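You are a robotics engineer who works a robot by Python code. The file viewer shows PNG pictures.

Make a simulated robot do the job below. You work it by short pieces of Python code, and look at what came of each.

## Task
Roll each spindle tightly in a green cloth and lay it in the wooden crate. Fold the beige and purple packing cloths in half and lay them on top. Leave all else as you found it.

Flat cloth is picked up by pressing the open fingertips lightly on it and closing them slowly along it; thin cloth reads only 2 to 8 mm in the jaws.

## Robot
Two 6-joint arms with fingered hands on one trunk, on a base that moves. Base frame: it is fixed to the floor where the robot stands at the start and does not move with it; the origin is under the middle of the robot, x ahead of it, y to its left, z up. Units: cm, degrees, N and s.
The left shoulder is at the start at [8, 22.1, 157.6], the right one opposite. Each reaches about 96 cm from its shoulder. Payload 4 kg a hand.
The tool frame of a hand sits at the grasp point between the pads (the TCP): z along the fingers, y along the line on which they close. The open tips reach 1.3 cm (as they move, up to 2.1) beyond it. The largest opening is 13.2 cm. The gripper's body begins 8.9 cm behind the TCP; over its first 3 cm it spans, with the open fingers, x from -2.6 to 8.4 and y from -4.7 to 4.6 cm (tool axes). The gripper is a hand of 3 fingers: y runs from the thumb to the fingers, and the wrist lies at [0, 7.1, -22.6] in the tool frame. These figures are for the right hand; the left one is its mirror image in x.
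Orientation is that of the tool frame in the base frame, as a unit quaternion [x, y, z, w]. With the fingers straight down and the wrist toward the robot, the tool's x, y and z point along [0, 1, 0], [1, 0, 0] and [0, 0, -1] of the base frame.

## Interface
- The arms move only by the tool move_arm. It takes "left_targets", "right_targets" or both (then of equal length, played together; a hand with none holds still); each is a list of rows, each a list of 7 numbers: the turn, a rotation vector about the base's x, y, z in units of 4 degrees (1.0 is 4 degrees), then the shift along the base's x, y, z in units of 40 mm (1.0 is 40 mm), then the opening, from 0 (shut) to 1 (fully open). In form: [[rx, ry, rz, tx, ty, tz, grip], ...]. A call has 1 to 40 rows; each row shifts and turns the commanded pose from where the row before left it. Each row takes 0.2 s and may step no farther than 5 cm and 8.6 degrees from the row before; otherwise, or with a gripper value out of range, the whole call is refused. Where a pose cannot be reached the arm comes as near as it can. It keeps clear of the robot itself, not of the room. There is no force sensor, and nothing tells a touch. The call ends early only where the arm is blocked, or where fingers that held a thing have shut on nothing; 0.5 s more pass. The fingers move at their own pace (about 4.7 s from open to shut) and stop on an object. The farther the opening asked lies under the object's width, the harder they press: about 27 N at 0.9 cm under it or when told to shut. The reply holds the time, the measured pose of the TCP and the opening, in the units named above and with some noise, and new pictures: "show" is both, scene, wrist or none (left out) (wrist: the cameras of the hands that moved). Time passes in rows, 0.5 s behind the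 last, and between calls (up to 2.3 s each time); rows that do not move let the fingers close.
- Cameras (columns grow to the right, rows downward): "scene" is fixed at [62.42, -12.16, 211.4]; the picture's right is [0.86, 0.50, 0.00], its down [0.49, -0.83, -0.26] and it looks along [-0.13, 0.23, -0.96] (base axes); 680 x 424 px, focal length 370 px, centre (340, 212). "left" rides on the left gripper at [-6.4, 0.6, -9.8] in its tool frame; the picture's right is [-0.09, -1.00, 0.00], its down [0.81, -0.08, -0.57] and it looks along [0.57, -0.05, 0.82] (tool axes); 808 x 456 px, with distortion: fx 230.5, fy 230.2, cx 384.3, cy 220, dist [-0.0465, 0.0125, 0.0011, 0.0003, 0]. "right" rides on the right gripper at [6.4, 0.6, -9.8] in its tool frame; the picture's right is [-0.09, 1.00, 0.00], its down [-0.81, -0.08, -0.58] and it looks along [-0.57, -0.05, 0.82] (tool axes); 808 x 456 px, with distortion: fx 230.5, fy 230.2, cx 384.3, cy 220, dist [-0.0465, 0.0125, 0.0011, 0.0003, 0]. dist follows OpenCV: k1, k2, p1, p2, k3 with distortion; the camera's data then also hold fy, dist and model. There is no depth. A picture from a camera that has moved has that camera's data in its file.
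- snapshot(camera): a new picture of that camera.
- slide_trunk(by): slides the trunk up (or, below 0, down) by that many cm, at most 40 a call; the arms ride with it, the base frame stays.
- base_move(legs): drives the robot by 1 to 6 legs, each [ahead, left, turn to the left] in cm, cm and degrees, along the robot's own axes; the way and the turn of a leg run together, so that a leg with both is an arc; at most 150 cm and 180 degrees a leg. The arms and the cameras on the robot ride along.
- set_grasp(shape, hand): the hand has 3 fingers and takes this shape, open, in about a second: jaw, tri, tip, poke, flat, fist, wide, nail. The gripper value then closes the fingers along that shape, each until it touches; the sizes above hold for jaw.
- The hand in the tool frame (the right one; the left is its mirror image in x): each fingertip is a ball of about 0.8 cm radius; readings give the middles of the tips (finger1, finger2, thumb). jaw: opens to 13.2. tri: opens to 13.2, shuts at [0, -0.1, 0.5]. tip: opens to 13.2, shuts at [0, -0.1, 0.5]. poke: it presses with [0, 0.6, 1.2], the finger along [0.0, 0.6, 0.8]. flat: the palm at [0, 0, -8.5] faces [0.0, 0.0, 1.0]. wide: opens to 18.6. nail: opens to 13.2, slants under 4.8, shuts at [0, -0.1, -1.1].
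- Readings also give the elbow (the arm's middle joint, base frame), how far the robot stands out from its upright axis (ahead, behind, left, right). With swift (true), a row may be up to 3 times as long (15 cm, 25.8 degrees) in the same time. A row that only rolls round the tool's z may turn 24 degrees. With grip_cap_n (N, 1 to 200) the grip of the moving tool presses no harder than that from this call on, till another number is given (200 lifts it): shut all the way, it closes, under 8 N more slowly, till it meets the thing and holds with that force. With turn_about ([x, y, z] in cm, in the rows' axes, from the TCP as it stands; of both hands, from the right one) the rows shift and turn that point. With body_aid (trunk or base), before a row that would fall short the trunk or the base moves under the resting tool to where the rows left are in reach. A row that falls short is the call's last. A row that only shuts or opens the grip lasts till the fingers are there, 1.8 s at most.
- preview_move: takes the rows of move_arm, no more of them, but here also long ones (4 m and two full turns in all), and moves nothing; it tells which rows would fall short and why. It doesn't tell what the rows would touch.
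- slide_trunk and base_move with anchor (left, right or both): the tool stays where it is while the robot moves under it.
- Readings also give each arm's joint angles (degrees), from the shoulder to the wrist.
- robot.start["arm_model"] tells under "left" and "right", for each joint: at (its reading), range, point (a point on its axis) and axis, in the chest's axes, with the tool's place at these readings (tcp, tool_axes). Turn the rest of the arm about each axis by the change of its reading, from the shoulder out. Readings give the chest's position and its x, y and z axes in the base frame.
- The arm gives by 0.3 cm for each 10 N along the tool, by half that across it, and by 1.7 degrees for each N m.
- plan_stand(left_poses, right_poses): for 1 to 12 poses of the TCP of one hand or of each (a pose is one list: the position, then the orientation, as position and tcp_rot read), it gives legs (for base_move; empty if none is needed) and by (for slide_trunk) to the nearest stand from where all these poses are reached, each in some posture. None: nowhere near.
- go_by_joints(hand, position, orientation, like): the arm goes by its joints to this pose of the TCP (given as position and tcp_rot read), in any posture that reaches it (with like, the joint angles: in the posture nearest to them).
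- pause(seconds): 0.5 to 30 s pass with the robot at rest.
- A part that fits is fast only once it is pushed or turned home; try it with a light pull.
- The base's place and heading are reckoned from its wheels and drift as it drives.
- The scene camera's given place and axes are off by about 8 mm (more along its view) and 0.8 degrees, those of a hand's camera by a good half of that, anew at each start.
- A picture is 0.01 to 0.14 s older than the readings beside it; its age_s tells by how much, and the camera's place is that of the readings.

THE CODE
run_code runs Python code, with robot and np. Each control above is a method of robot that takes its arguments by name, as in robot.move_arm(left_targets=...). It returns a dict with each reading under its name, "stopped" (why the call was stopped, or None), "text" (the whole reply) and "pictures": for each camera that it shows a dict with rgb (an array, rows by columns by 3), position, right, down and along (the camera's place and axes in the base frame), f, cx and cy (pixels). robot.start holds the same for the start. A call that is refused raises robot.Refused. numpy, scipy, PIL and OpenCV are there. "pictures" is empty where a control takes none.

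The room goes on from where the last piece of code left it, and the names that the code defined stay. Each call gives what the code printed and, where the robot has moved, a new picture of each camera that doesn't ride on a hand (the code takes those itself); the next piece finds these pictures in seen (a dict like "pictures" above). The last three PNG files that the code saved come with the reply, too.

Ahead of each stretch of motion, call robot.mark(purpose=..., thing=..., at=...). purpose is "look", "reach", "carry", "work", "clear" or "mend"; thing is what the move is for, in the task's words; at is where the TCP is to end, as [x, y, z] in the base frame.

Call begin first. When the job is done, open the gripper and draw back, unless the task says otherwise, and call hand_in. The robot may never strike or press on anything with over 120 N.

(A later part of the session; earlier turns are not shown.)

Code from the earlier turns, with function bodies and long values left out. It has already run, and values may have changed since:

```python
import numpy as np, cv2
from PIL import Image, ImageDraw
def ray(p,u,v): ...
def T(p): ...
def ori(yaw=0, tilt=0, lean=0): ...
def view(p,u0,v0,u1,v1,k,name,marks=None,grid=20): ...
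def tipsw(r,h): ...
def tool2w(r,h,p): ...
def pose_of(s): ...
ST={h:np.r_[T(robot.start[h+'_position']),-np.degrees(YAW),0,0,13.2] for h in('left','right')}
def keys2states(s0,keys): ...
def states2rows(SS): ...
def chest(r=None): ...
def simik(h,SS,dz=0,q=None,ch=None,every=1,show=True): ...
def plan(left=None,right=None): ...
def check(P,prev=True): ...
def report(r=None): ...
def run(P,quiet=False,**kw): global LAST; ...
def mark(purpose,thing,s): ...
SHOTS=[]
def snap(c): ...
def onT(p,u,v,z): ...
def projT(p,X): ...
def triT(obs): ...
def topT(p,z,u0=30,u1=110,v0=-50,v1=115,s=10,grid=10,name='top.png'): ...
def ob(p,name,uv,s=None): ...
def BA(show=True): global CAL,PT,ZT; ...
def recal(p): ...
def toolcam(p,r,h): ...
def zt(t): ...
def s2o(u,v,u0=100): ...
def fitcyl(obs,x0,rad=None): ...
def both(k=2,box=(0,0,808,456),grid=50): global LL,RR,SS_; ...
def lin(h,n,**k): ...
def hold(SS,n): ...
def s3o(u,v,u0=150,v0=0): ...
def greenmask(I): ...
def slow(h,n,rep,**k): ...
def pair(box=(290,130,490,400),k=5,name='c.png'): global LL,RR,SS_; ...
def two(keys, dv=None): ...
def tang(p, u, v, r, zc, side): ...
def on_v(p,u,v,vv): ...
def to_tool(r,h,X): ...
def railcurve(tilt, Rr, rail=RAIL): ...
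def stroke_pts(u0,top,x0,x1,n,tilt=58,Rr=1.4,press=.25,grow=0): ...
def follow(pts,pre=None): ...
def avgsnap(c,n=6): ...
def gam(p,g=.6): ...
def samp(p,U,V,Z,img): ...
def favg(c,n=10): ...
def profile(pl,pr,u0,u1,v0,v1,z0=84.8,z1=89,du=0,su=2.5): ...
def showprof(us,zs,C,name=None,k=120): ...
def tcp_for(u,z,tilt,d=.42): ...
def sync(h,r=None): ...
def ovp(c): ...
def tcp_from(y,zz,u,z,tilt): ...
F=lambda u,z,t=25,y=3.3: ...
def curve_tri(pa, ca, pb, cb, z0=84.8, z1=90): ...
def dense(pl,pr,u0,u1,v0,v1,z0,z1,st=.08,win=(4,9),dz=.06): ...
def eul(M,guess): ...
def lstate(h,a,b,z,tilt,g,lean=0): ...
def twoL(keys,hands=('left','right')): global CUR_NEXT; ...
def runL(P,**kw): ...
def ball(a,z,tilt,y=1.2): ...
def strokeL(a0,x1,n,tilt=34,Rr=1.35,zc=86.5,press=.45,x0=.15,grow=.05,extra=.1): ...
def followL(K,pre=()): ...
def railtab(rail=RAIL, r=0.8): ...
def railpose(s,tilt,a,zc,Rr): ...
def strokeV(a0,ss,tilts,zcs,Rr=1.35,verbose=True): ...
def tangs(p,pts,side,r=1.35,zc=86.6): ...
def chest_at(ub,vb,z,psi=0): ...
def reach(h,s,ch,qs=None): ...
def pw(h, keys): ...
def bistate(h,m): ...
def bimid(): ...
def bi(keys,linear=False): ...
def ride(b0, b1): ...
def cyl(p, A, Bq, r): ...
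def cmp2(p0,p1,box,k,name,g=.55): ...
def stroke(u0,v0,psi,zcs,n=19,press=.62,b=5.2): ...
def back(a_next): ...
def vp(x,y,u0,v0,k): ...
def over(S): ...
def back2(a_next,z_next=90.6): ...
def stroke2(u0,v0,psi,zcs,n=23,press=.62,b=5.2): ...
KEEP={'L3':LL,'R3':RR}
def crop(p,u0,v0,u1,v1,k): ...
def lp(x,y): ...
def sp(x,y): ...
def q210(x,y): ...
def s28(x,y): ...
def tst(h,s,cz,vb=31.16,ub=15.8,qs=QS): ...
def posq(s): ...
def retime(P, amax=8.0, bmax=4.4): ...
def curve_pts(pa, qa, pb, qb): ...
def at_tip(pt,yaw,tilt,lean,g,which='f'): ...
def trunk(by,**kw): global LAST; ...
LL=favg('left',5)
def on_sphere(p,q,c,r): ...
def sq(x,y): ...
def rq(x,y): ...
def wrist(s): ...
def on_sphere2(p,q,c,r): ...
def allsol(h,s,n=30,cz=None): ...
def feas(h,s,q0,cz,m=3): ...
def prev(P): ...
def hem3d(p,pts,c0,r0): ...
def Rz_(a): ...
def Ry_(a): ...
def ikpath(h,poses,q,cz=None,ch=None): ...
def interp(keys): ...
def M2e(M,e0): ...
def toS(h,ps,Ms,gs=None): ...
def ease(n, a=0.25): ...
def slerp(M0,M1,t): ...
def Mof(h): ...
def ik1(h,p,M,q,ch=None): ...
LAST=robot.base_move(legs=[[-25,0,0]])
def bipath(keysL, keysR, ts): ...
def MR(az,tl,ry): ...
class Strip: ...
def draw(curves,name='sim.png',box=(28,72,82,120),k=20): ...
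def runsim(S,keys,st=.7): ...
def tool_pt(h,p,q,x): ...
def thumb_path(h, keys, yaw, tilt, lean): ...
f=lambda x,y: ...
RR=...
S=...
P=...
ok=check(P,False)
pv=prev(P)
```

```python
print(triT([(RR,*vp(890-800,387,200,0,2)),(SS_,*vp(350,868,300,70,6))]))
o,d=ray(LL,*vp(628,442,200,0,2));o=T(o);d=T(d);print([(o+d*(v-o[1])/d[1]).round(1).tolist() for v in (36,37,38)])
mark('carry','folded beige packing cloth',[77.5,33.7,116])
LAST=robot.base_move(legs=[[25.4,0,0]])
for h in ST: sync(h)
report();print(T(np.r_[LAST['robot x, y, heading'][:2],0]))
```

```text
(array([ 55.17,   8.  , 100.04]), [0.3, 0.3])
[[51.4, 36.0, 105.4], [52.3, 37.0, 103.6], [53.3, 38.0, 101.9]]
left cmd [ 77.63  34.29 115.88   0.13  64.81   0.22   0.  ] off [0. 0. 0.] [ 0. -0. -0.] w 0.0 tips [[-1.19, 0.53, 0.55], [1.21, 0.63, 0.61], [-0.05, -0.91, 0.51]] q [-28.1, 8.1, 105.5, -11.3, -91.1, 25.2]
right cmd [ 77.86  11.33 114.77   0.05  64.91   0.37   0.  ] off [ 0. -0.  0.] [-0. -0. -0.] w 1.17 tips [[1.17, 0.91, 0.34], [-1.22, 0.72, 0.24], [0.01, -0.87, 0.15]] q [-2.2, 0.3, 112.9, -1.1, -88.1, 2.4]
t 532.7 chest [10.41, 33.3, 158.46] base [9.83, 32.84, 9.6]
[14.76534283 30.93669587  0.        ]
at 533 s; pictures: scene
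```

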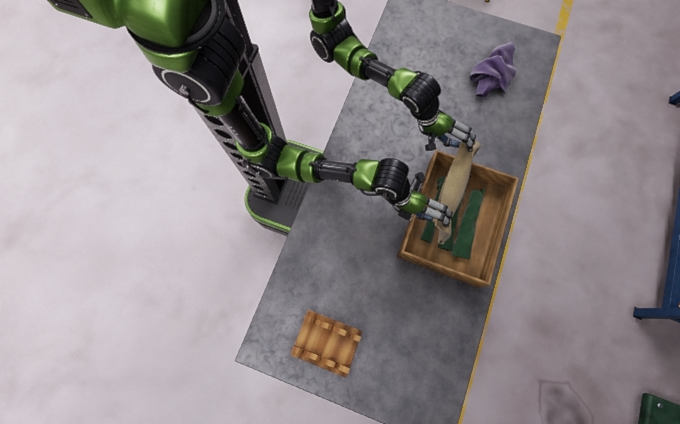

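```python
both(2)
cr=[(72.9,40.3,94.8),(72.9,4.3,94.8),(100,40.3,94.8),(100,4.3,94.8),(71.9,41.1,94.8),(72.9,22,94.8),(85,40.3,94.8),(85,4.3,94.8),(79.4,36,89),(79.4,11,89)]
view(RR,0,0,808,456,2,'r.png',marks=projT(RR,cr),grid=50);view(LL,0,0,808,456,2,'l.png',marks=projT(LL,cr),grid=50)
view(SS_,380,100,530,300,6,'s.png',marks=projT(SS_,cr+[ST['left'][:3],ST['right'][:3]]),grid=20)
```

```text
at 535 s; pictures: r.png, l.png, s.png
```

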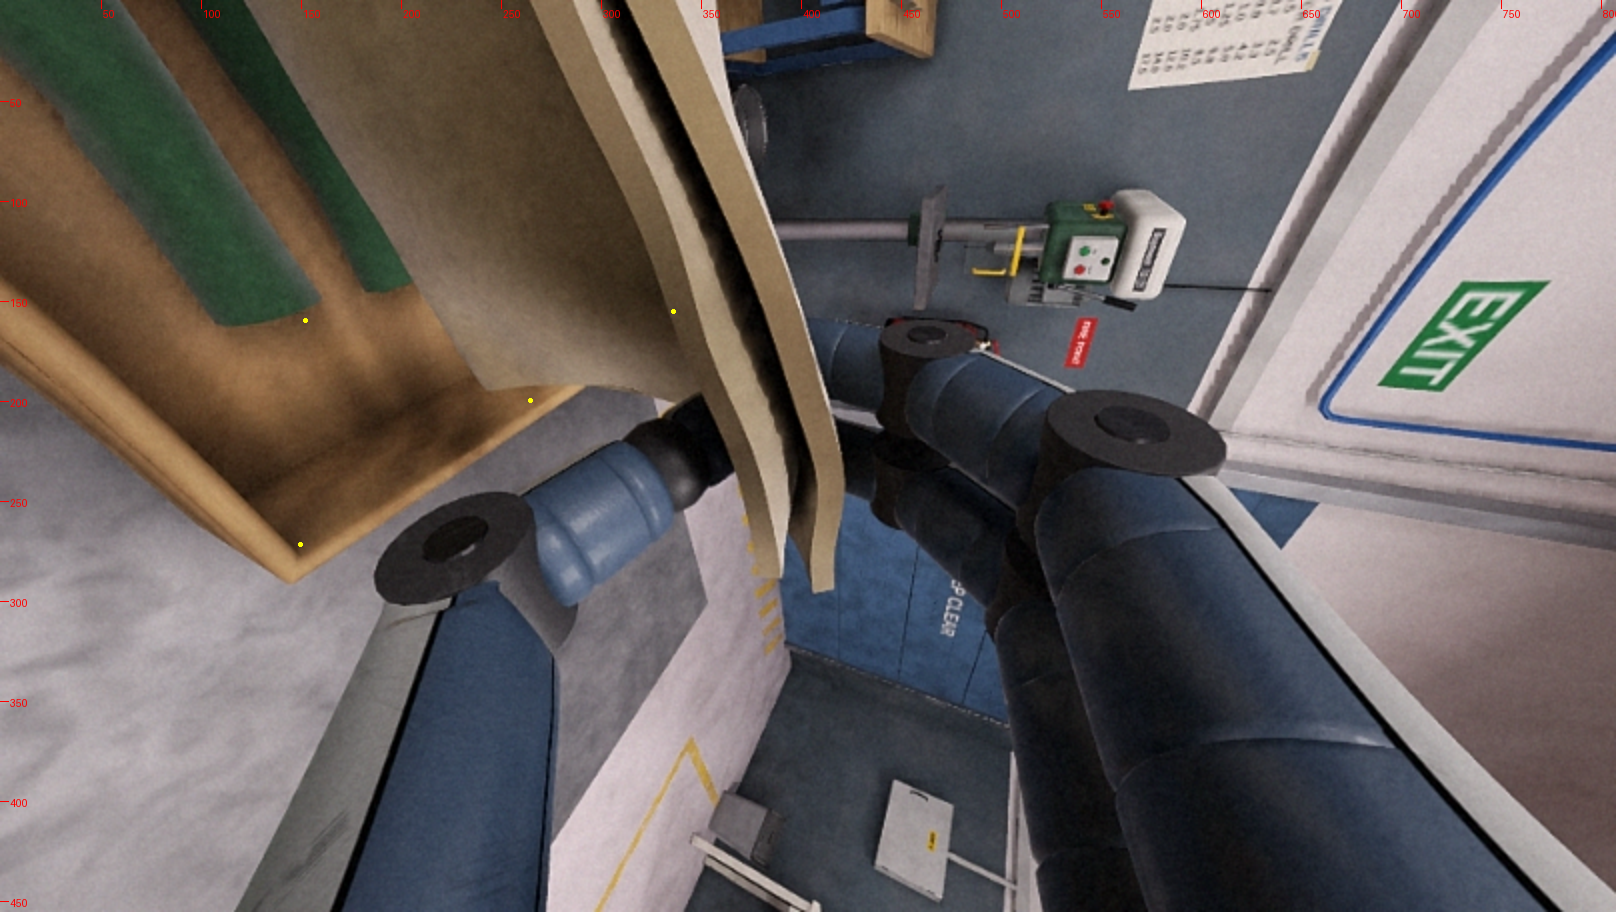

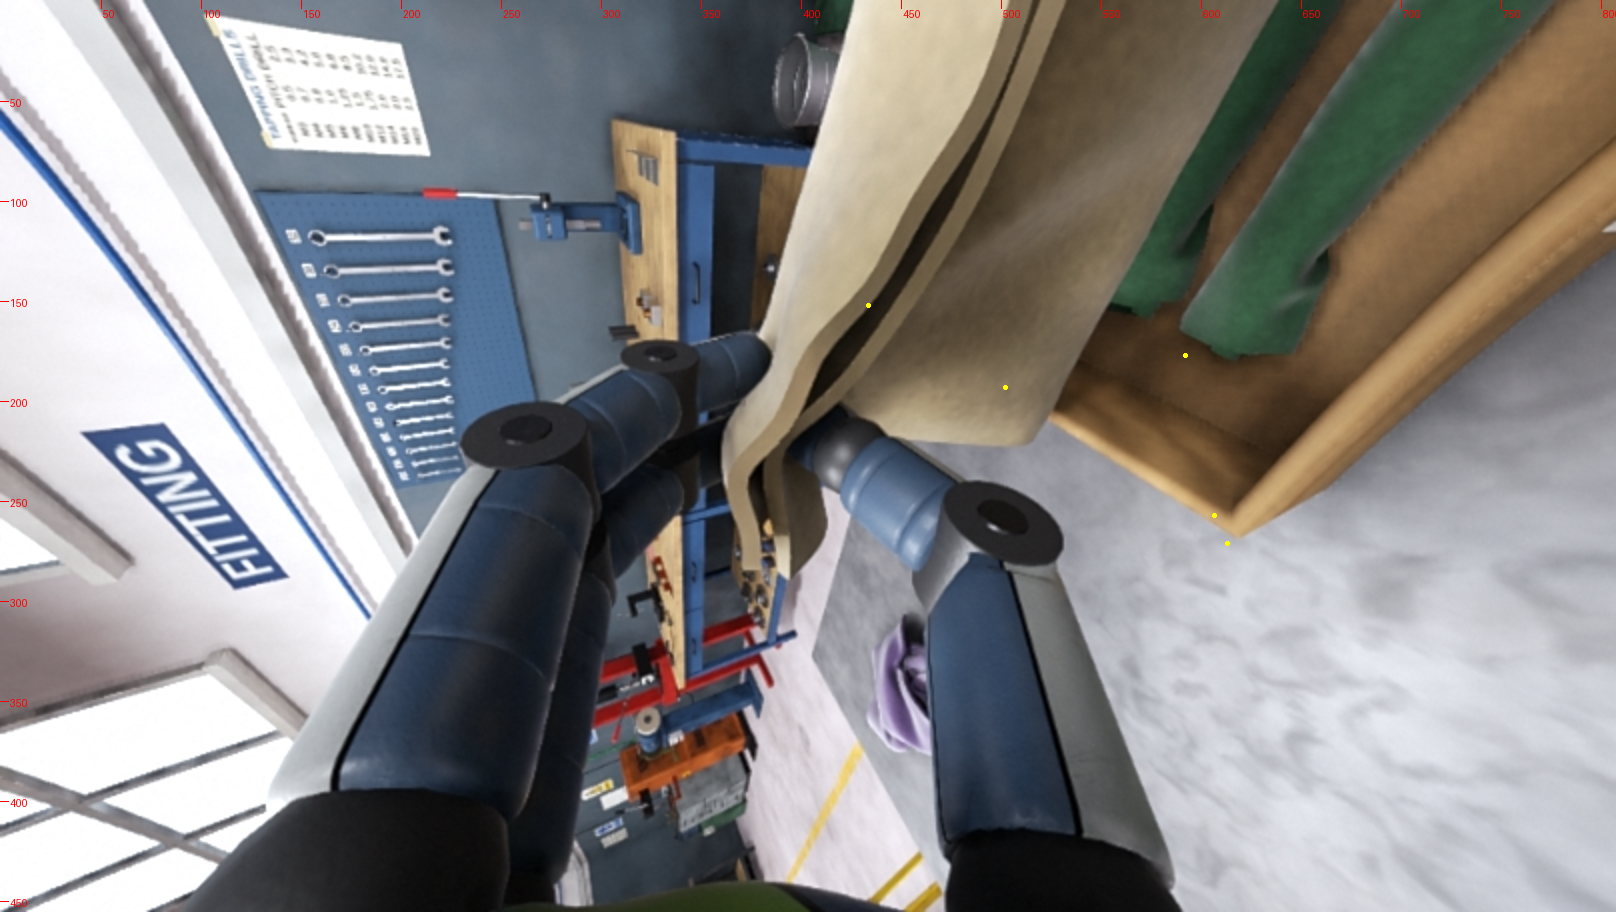

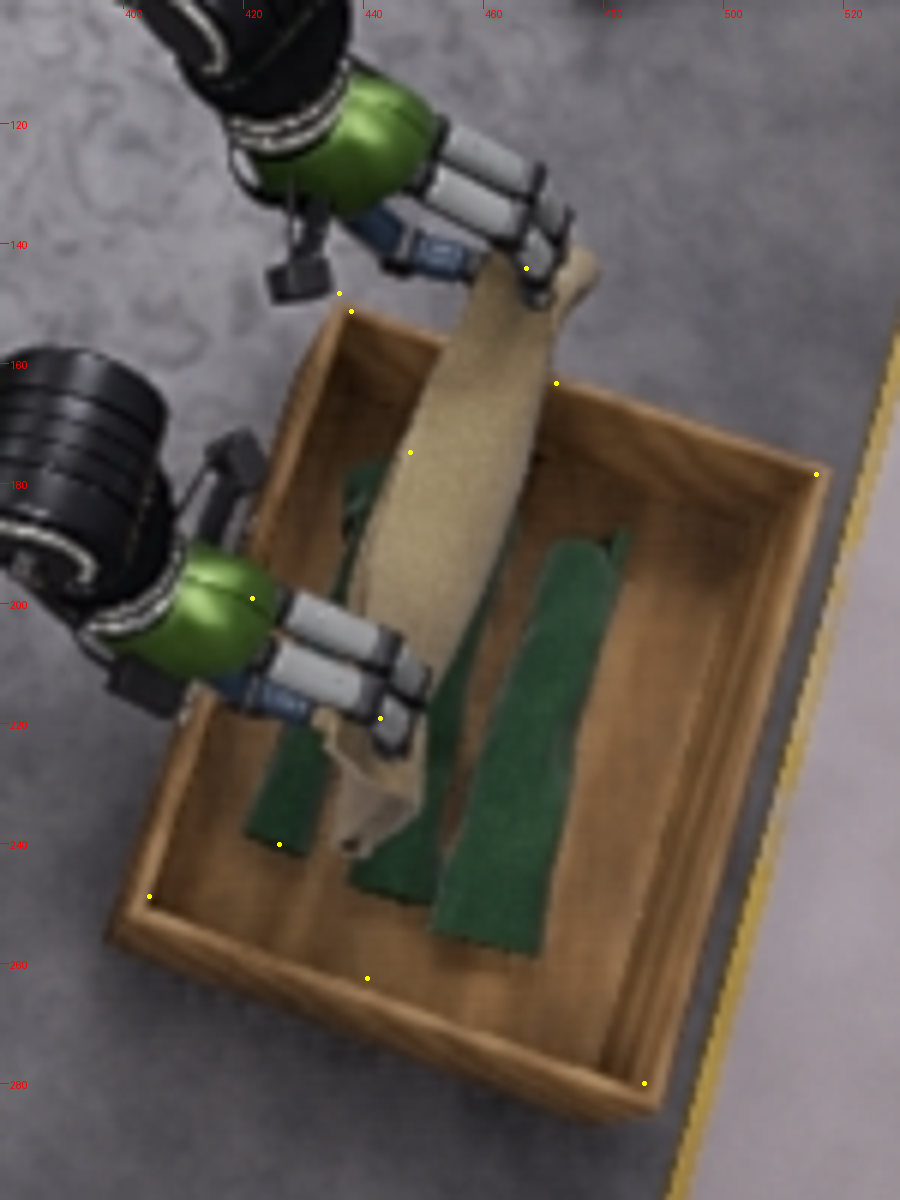

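```python
kl=[([90.5,33.3,112.5],ori(0,72,0)),([93,33.2,104.3],ori(0,66,0)),([88.7,33.2,101],ori(0,58,0)),([84.2,33.2,98],ori(0,49,0)),([80.4,33.2,95.7],ori(0,42,0))]
kr=[([90.7,10.3,111.6],ori(0,72,0)),([93.2,10.2,103.6],ori(0,66,0)),([89.2,10.2,100.5],ori(0,58,0)),([85,10.2,97.6],ori(0,49,0)),([81.4,10.2,95.5],ori(0,42,0))]
P=bipath(kl,kr,[6,12,16,20,24])
ok=check(P,False);pv=prev(P);print(ok,pv)
if ok and 'every row' in pv[0]:
    mark('carry','folded beige packing cloth',P['left'][-1])
    run(P,grip_cap_n=20)
    both(2)
    view(SS_,380,100,530,300,6,'s.png',grid=20)
```

```text
left 24 rows, max turn 2.6, max shift 2.9
left ik err max 0.00 at 10 min [-28.   8.  48. -12. -91.  23.] max [-22.  32. 105.  -1. -58.  25.] step [1. 3. 6. 1. 5. 1.] end [-24.  24.  58.  -1. -80.  23.]
right 24 rows, max turn 2.6, max shift 2.9
right ik err max 0.00 at 1 min [ -2.   1.  61.  -1. -88.   1.] max [ -0.  24. 112.  -0. -60.   2.] step [0. 3. 6. 0. 4. 0.] end [ -0.  17.  68.  -0. -83.   1.]
True ['every row is in reach']
left cmd [80.4 33.2 95.7 -0.  42.   0.   0. ] off [-0.16 -0.03  0.06] [ 0.3 -0.2  0.1] w 0.0 tips [[-1.17, 0.58, 0.5], [1.21, 0.63, 0.61], [-0.05, -0.91, 0.51]] q [-24.0, 23.1, 59.7, -1.1, -80.8, 23.6]
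right cmd [81.4 10.2 95.5  0.  42.  -0.   0. ] off [-0.21 -0.02  0.09] [-0.1 -0.2 -0.1] w 1.17 tips [[1.17, 0.91, 0.34], [-1.22, 0.72, 0.24], [0.01, -0.87, 0.15]] q [-0.4, 16.0, 69.9, -0.2, -83.5, 1.2]
t 540.5 chest [10.31, 33.27, 158.46] base [9.82, 32.84, 9.6]
at 541 s; pictures: scene, r.png, l.png, s.png
```

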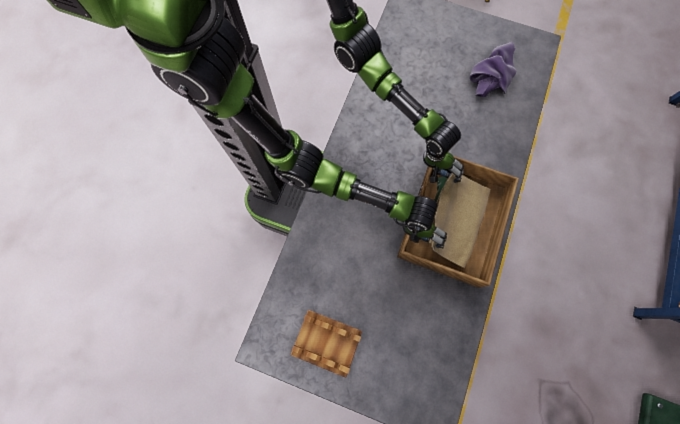

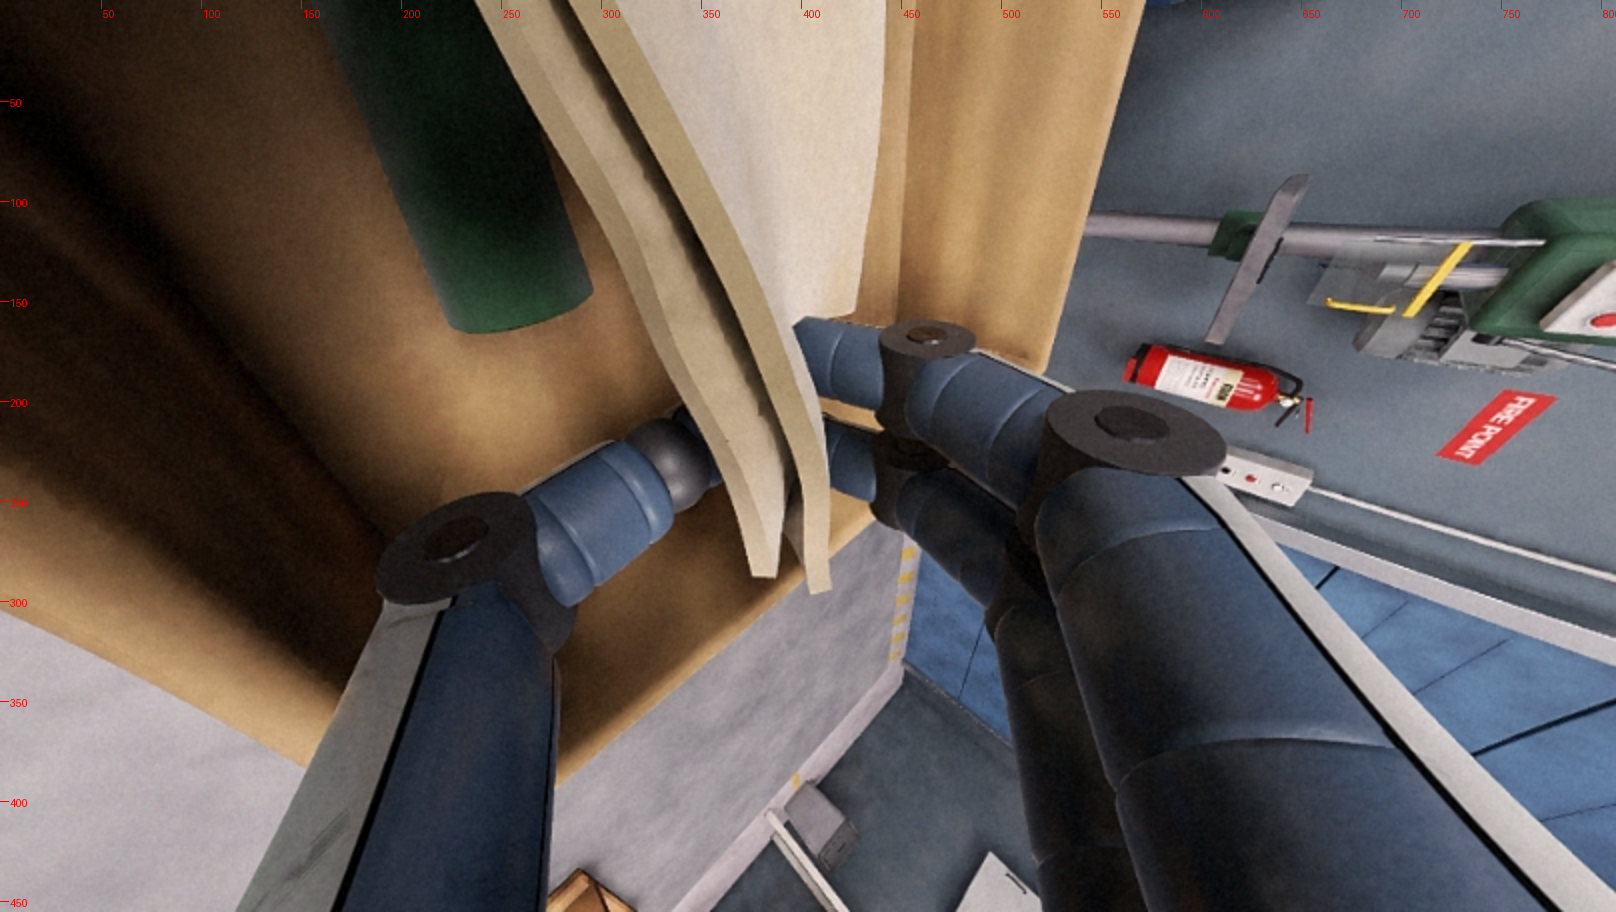

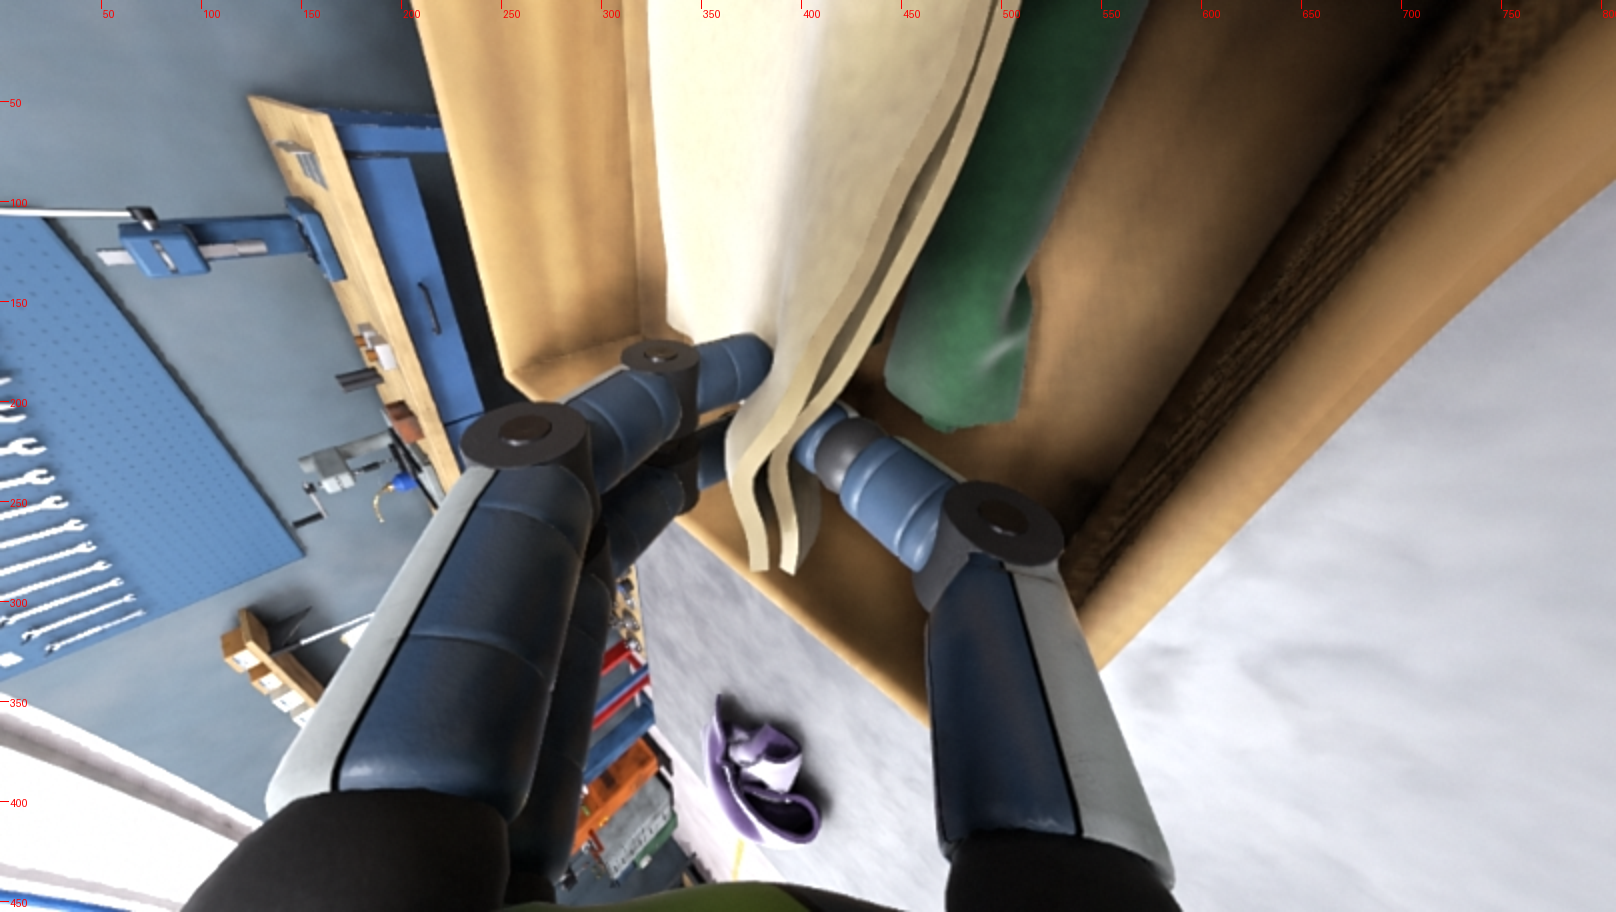

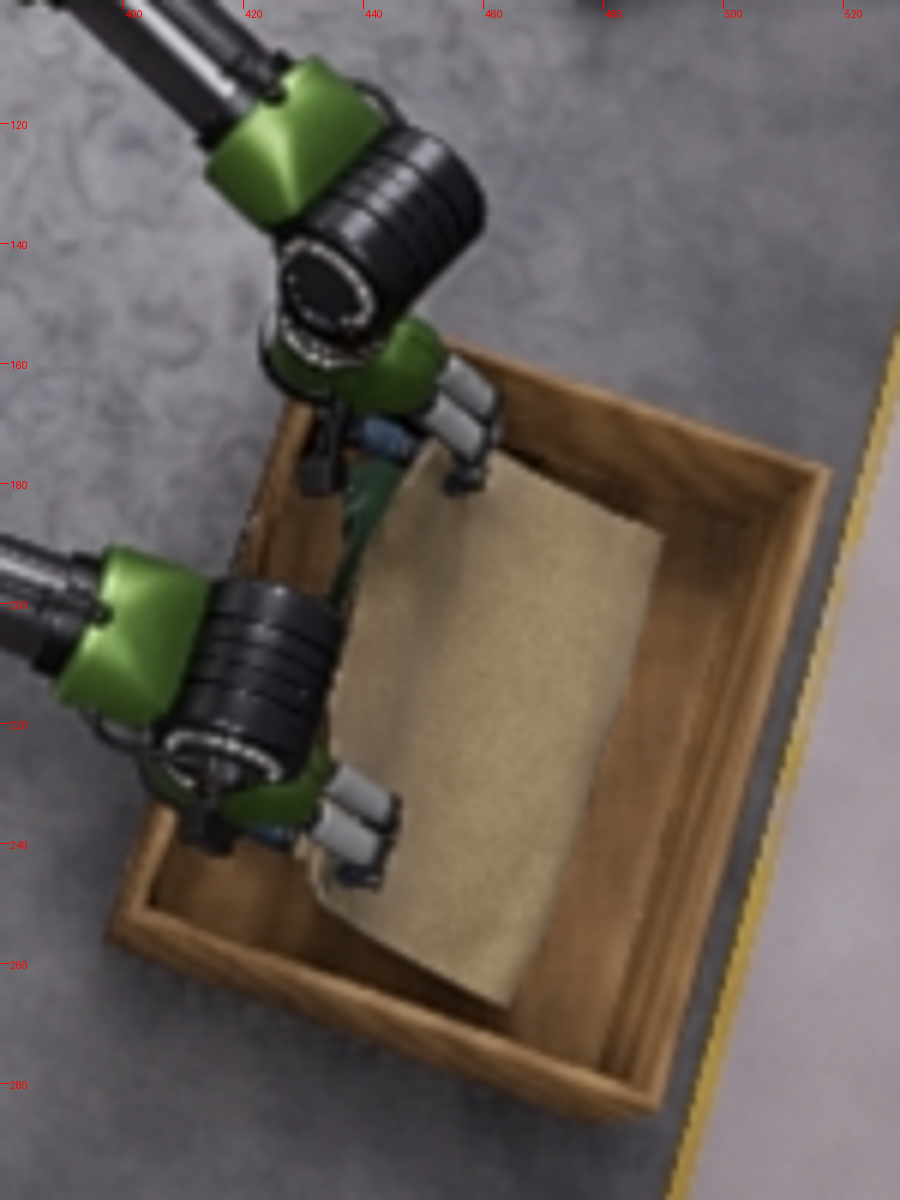

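```python
print([onT(SS_,*vp(x,y,380,100,6),90).round(1) for x,y in [(663,537),(510,1007),(590,800)]])
P={}
for h in ST:
    s=ST[h];M=Mof(h);t0_=s[:3]+M@[0,-.95,.4]
    P[h]=thumb_path(h,[(4,t0_+[0,0,.2],2.4),(4,t0_+[-2.2,0,1.6],3.0),(5,t0_+[-6.6,0,2.4],3.0),(4,t0_+[-9,0,7],3.0)],0,42,0)
    P[h][0]=s
print(P['left'].round(1)[::2])
ok=check(P,False);pv=prev(P);print(ok,pv)
if ok and 'every row' in pv[0]:
    mark('clear','folded beige packing cloth',P['left'][-1])
    run(P,grip_cap_n=200)
    both(2)
    view(SS_,380,100,530,300,6,'s.png',grid=20)
```

```text
[array([94.4, 35.9, 90. ]), array([93.7,  6.7, 90. ]), array([94.7, 19.4, 90. ])]
[[ 80.4  33.2  95.7  -0.   42.    0.    0. ]
 [ 80.9  33.2  96.2  -0.   42.    0.    1.5]
 [ 81.2  33.2  96.7   0.   42.    0.    2.4]
 [ 80.6  33.2  97.4   0.   42.    0.    2.8]
 [ 79.3  33.2  98.3   0.   42.    0.    3. ]
 [ 77.6  33.2  98.6   0.   42.    0.    3. ]
 [ 75.7  33.2  98.8   0.   42.    0.    3. ]
 [ 74.2  33.2  99.6   0.   42.    0.    3. ]
 [ 73.   33.2 102.1   0.   42.    0.    3. ]]
left 17 rows, max turn 0.0, max shift 1.6
left ik err max 0.00 at 14 min [-28.  11.  58.  -1. -99.  23.] max [-23.  25.  91.  -1. -80.  27.] step [0. 2. 3. 0. 3. 0.] end [-28.  11.  91.  -1. -99.  27.]
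right 17 rows, max turn 0.0, max shift 1.6
right ik err max 0.00 at 13 min [  -1.    4.   68.   -0. -100.    1.] max [ -0.  18.  99.  -0. -83.   1.] step [0. 2. 3. 0. 3. 0.] end [  -1.    4.   99.   -0. -100.    1.]
True ['every row is in reach']
left cmd [ 72.46  33.2  103.66   0.    42.     0.     3.  ] off [-0.19 -0.06  0.08] [ 0.3 -0.2  0.1] w 2.89 tips [[-1.15, 2.18, 0.57], [1.15, 2.35, 0.52], [-0.02, -2.5, 0.43]] q [-28.0, 10.0, 91.5, -1.3, -99.7, 27.3]
right cmd [ 73.46  10.2  103.46   0.    42.     0.     3.  ] off [-0.22  0.    0.09] [-0.1 -0.2 -0.1] w 2.92 tips [[1.2, 2.29, 0.54], [-1.14, 2.23, 0.53], [0.05, -2.44, 0.38]] q [-0.7, 3.0, 99.8, -0.2, -100.5, 1.4]
t 545.0 chest [10.2, 33.26, 158.46] base [9.82, 32.84, 9.6]
at 545 s; pictures: scene, r.png, l.png, s.png
```

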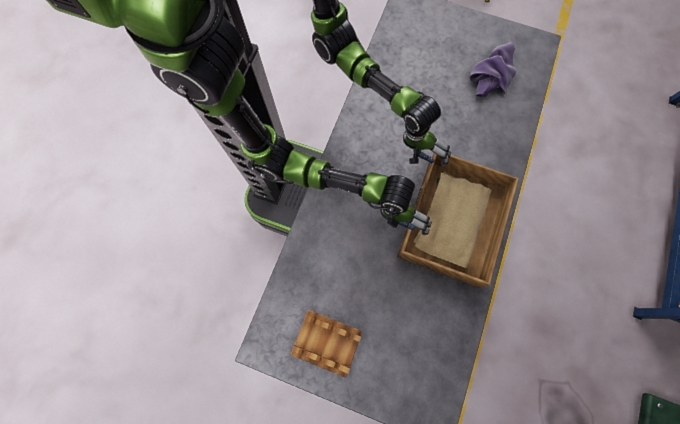

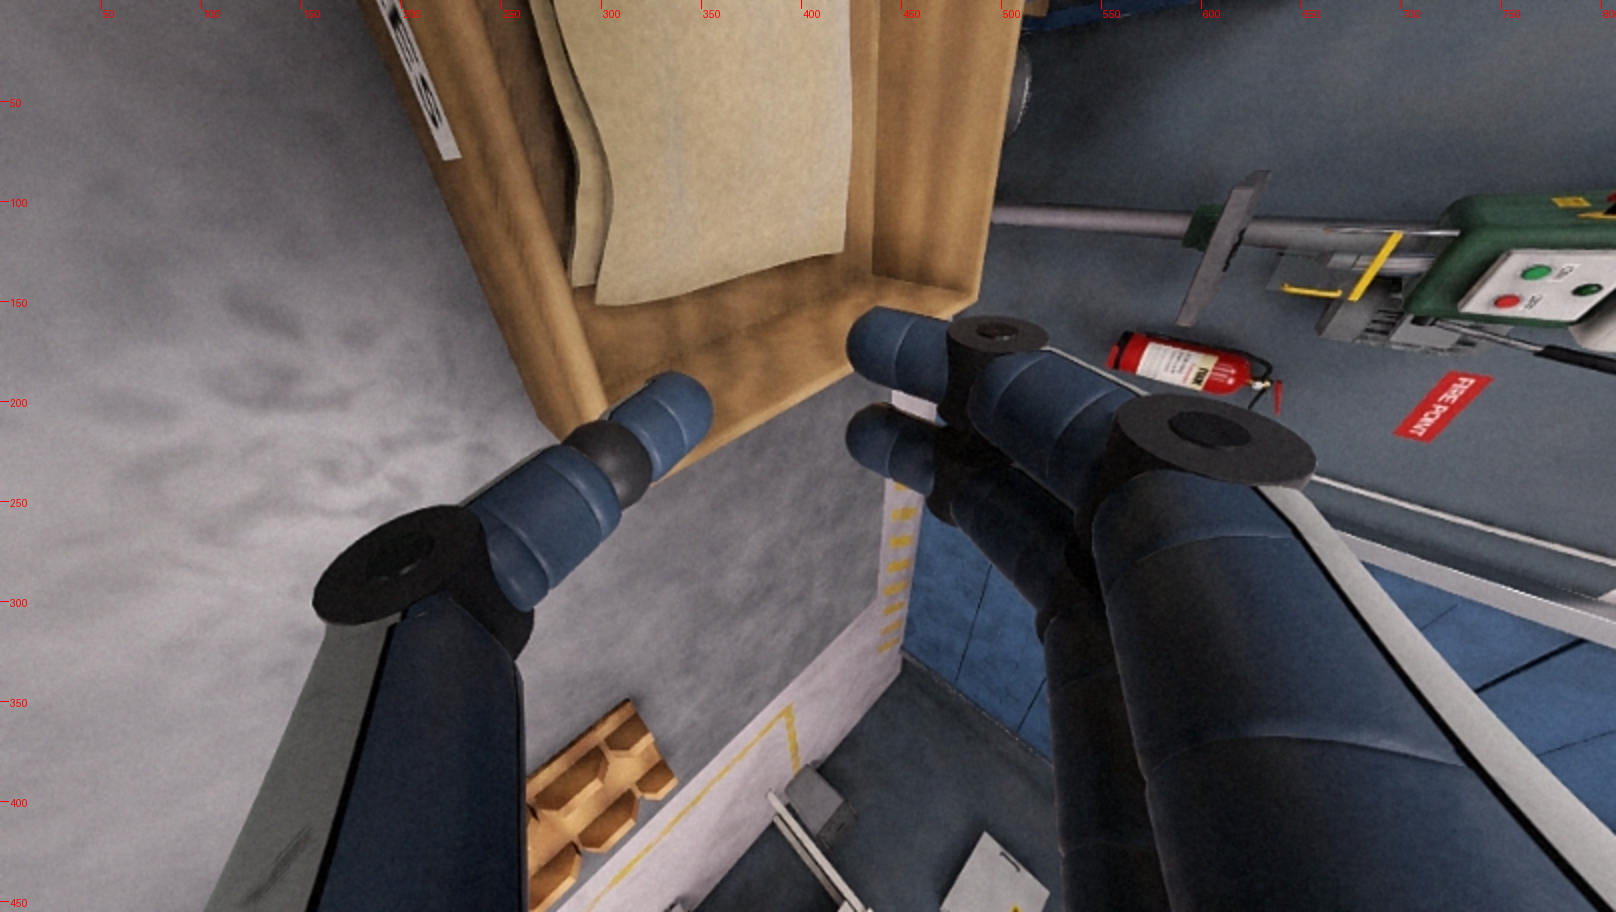

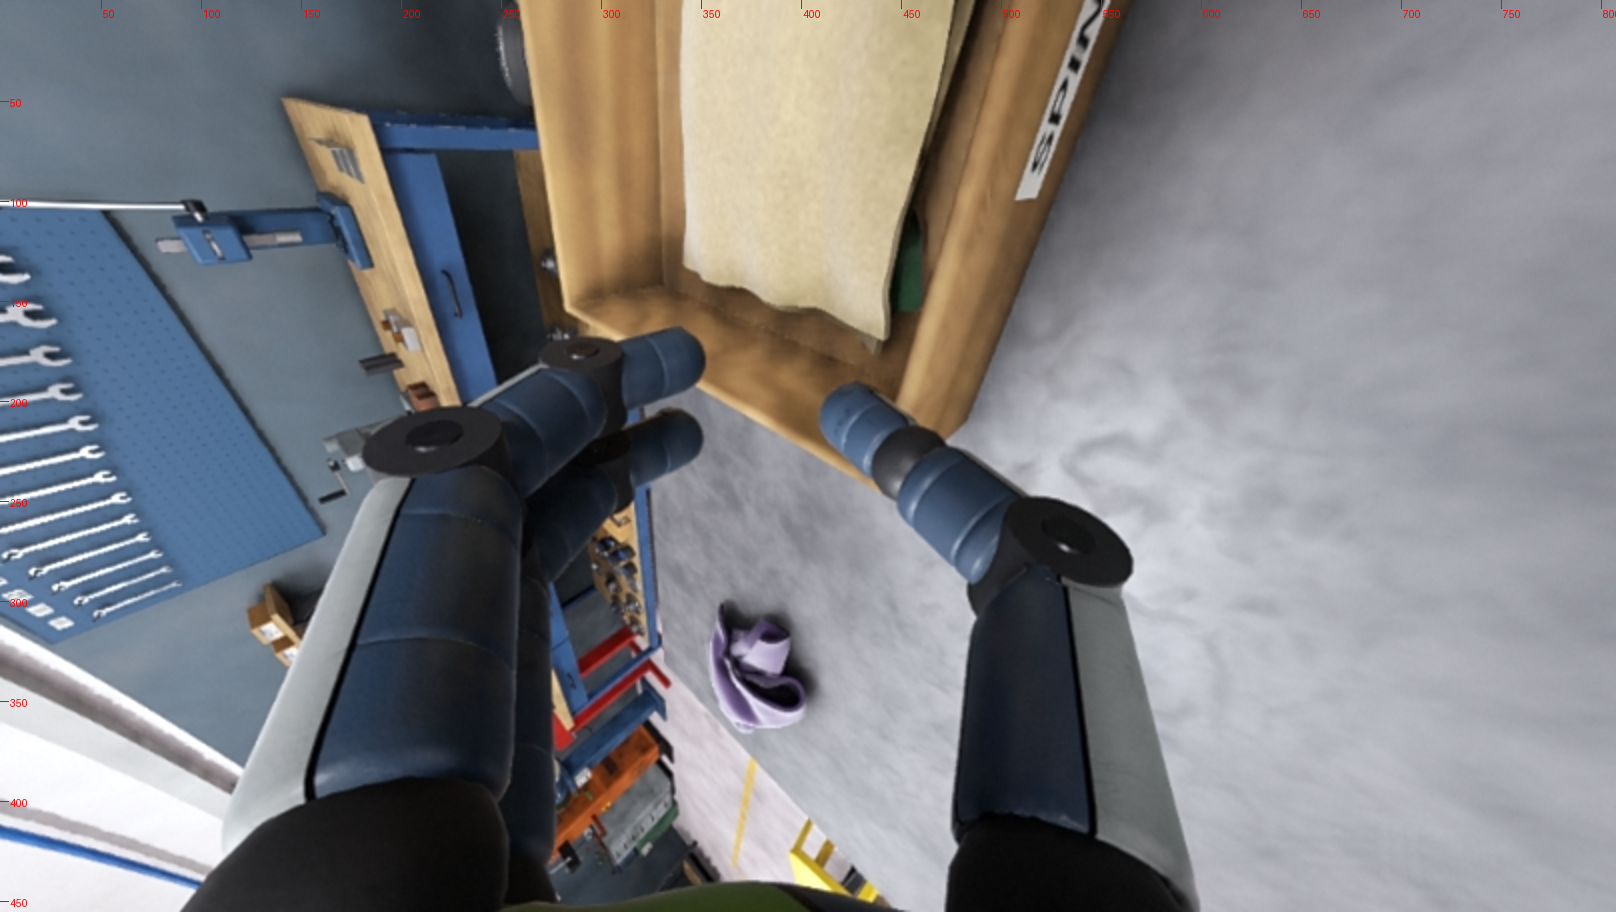

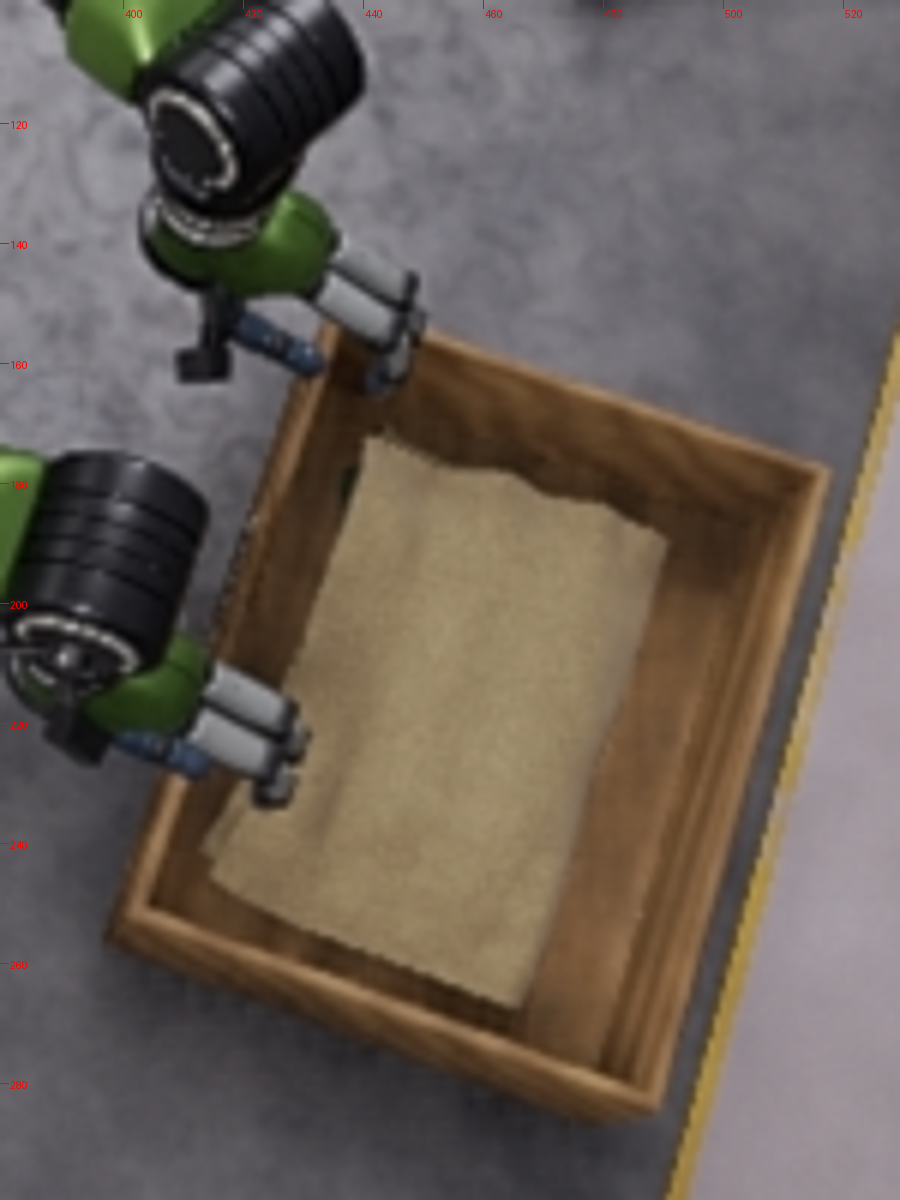

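```python
KEEP['D1']=(LL,RR,SS_)
Sa=favg('scene',16);KEEP['PS']=Sa
view(Sa,462,32,526,104,14,'s.png',grid=10)
pc=np.array([84,84,89.])
cands=[]
for i,p in enumerate(SHOTS):
    if p['name']=='scene': continue
    uv=projT(p,pc)[0];o=T(p['position']);d=np.linalg.norm(o-pc)
    if 30<uv[0]<780 and 20<uv[1]<436:
        x,y=uv.round().astype(int);pat=p['rgb'][max(0,y-40):y+40,max(0,x-40):x+40].astype(int)
        n=((pat[...,2]-pat[...,1]>18)&(pat[...,0]-pat[...,1]>8)).sum()
        if n>500: cands.append((i,p['name'],o.round(0).tolist(),round(d),uv.round().tolist(),int(n)))
for c in cands: print(c)
```

```text
(126, 'right', [76.0, 29.0, 109.0], 59, [347.0, 374.0], 563)
(171, 'right', [48.0, 23.0, 97.0], 72, [304.0, 360.0], 773)
(176, 'right', [52.0, 23.0, 98.0], 69, [310.0, 364.0], 718)
(179, 'right', [52.0, 23.0, 98.0], 69, [310.0, 364.0], 588)
(210, 'right', [46.0, 57.0, 100.0], 48, [82.0, 372.0], 2817)
(234, 'right', [54.0, 52.0, 94.0], 44, [310.0, 289.0], 915)
(237, 'right', [52.0, 52.0, 98.0], 46, [272.0, 297.0], 597)
(240, 'right', [61.0, 52.0, 93.0], 39, [337.0, 312.0], 1470)
(243, 'right', [57.0, 52.0, 98.0], 42, [290.0, 310.0], 1284)
(246, 'right', [65.0, 52.0, 99.0], 38, [253.0, 393.0], 1412)
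(249, 'right', [66.0, 52.0, 97.0], 38, [246.0, 420.0], 628)
(262, 'left', [57.0, 43.0, 129.0], 63, [468.0, 247.0], 751)
(268, 'left', [60.0, 44.0, 121.0], 57, [668.0, 104.0], 4076)
(270, 'right', [45.0, 47.0, 99.0], 54, [534.0, 117.0], 1811)
(271, 'left', [60.0, 44.0, 121.0], 57, [667.0, 104.0], 3880)
(274, 'left', [59.0, 43.0, 134.0], 66, [765.0, 27.0], 4762)
(277, 'left', [59.0, 43.0, 134.0], 66, [765.0, 27.0], 4823)
(280, 'left', [59.0, 43.0, 134.0], 66, [765.0, 27.0], 4797)
(283, 'left', [59.0, 43.0, 134.0], 66, [765.0, 27.0], 4873)
(286, 'left', [44.0, 37.0, 124.0], 71, [538.0, 317.0], 1427)
(289, 'left', [18.0, 36.0, 124.0], 89, [512.0, 250.0], 570)
(292, 'left', [18.0, 36.0, 124.0], 88, [512.0, 250.0], 554)
(298, 'left', [43.0, 36.0, 116.0], 68, [413.0, 265.0], 674)
(307, 'left', [38.0, 36.0, 112.0], 70, [395.0, 254.0], 659)
(310, 'left', [47.0, 36.0, 105.0], 63, [366.0, 280.0], 1015)
(313, 'left', [50.0, 36.0, 107.0], 61, [375.0, 286.0], 1231)
(335, 'left', [44.0, 28.0, 120.0], 76, [402.0, 278.0], 628)
(338, 'left', [69.0, 28.0, 120.0], 66, [451.0, 350.0], 885)
(341, 'left', [74.0, 27.0, 103.0], 60, [368.0, 397.0], 1272)
(344, 'left', [66.0, 27.0, 111.0], 64, [368.0, 343.0], 991)
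at 545 s; pictures: s.png
```

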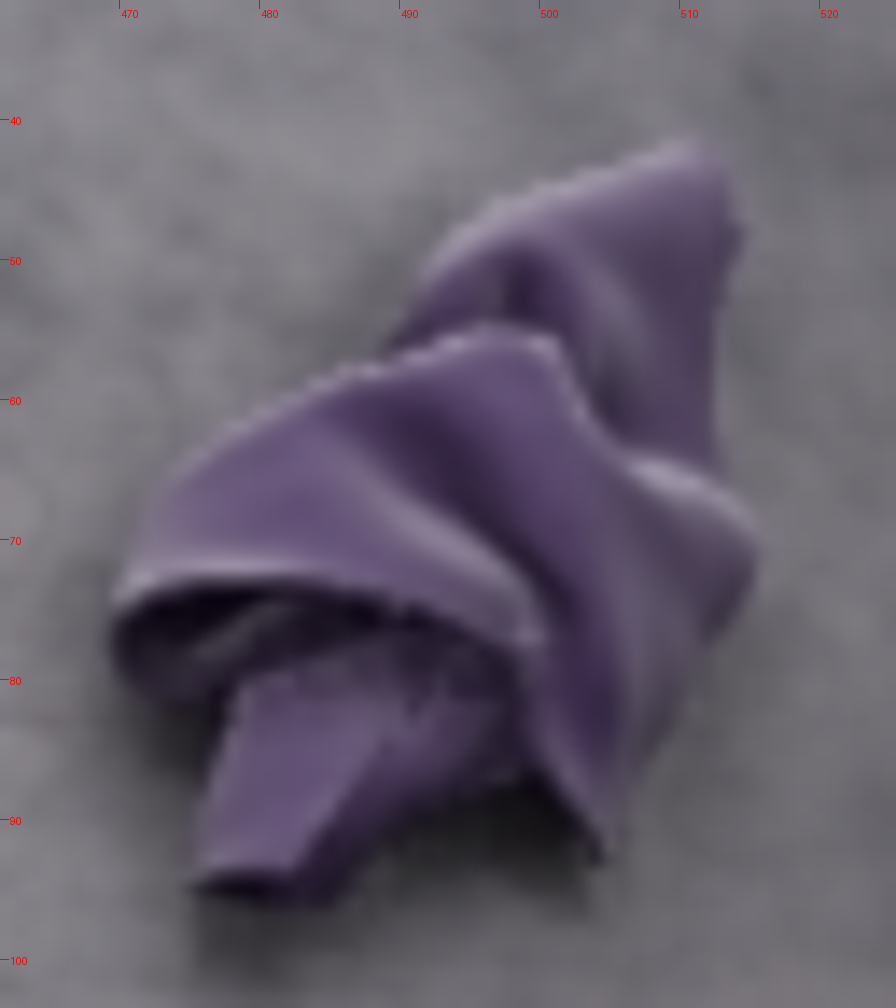

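```python
def upright(p,c,half=17,W=680,H=None,lab=None):
    o=T(p['position']);d=np.array(c,float)-o;D=np.linalg.norm(d);d/=D
    r=np.cross(d,[0,0,1.]);r/=np.linalg.norm(r);dn=np.cross(d,r);H=H or int(W*.72)
    X,Y=np.meshgrid((np.arange(W)-W/2+.5)*2*half/W,(np.arange(H)-H/2+.5)*2*half/W)
    Pp=np.array(c)+X.reshape(-1,1)*r+Y.reshape(-1,1)*dn
    uv=projT(p,Pp).astype(np.float32)
    im=cv2.remap(p['rgb'],uv[:,0].reshape(H,W),uv[:,1].reshape(H,W),cv2.INTER_CUBIC)
    im=(255*(im/255.)**.75).astype(np.uint8)
    I=Image.fromarray(im);ImageDraw.Draw(I).text((4,4),str(lab)+' '+str(o.round()),fill=(255,0,0))
    back=lambda x,y:tuple(projT(p,np.array(c)+(x-W/2+.5)*2*half/W*r+(y-H/2+.5)*2*half/W*dn)[0])
    return I,back
def sheet(ids,name,c=pc,half=17,W=680):
    ims=[];global BK_
    BK_={}
    for i in ids:
        I,b=upright(SHOTS[i] if isinstance(i,int) else KEEP[i],c,half,W,lab=i);ims.append(I);BK_[i]=b
    S=Image.new('RGB',(W*2,ims[0].height*((len(ims)+1)//2)))
    for k,a in enumerate(ims): S.paste(a,(k%2*W,k//2*a.height))
    S.save(name)
sheet([210,246,240,270,268,274],'a.png')
sheet([341,344,338,313,286,'PS'],'b.png')
```

```text
at 545 s; pictures: a.png, b.png
```

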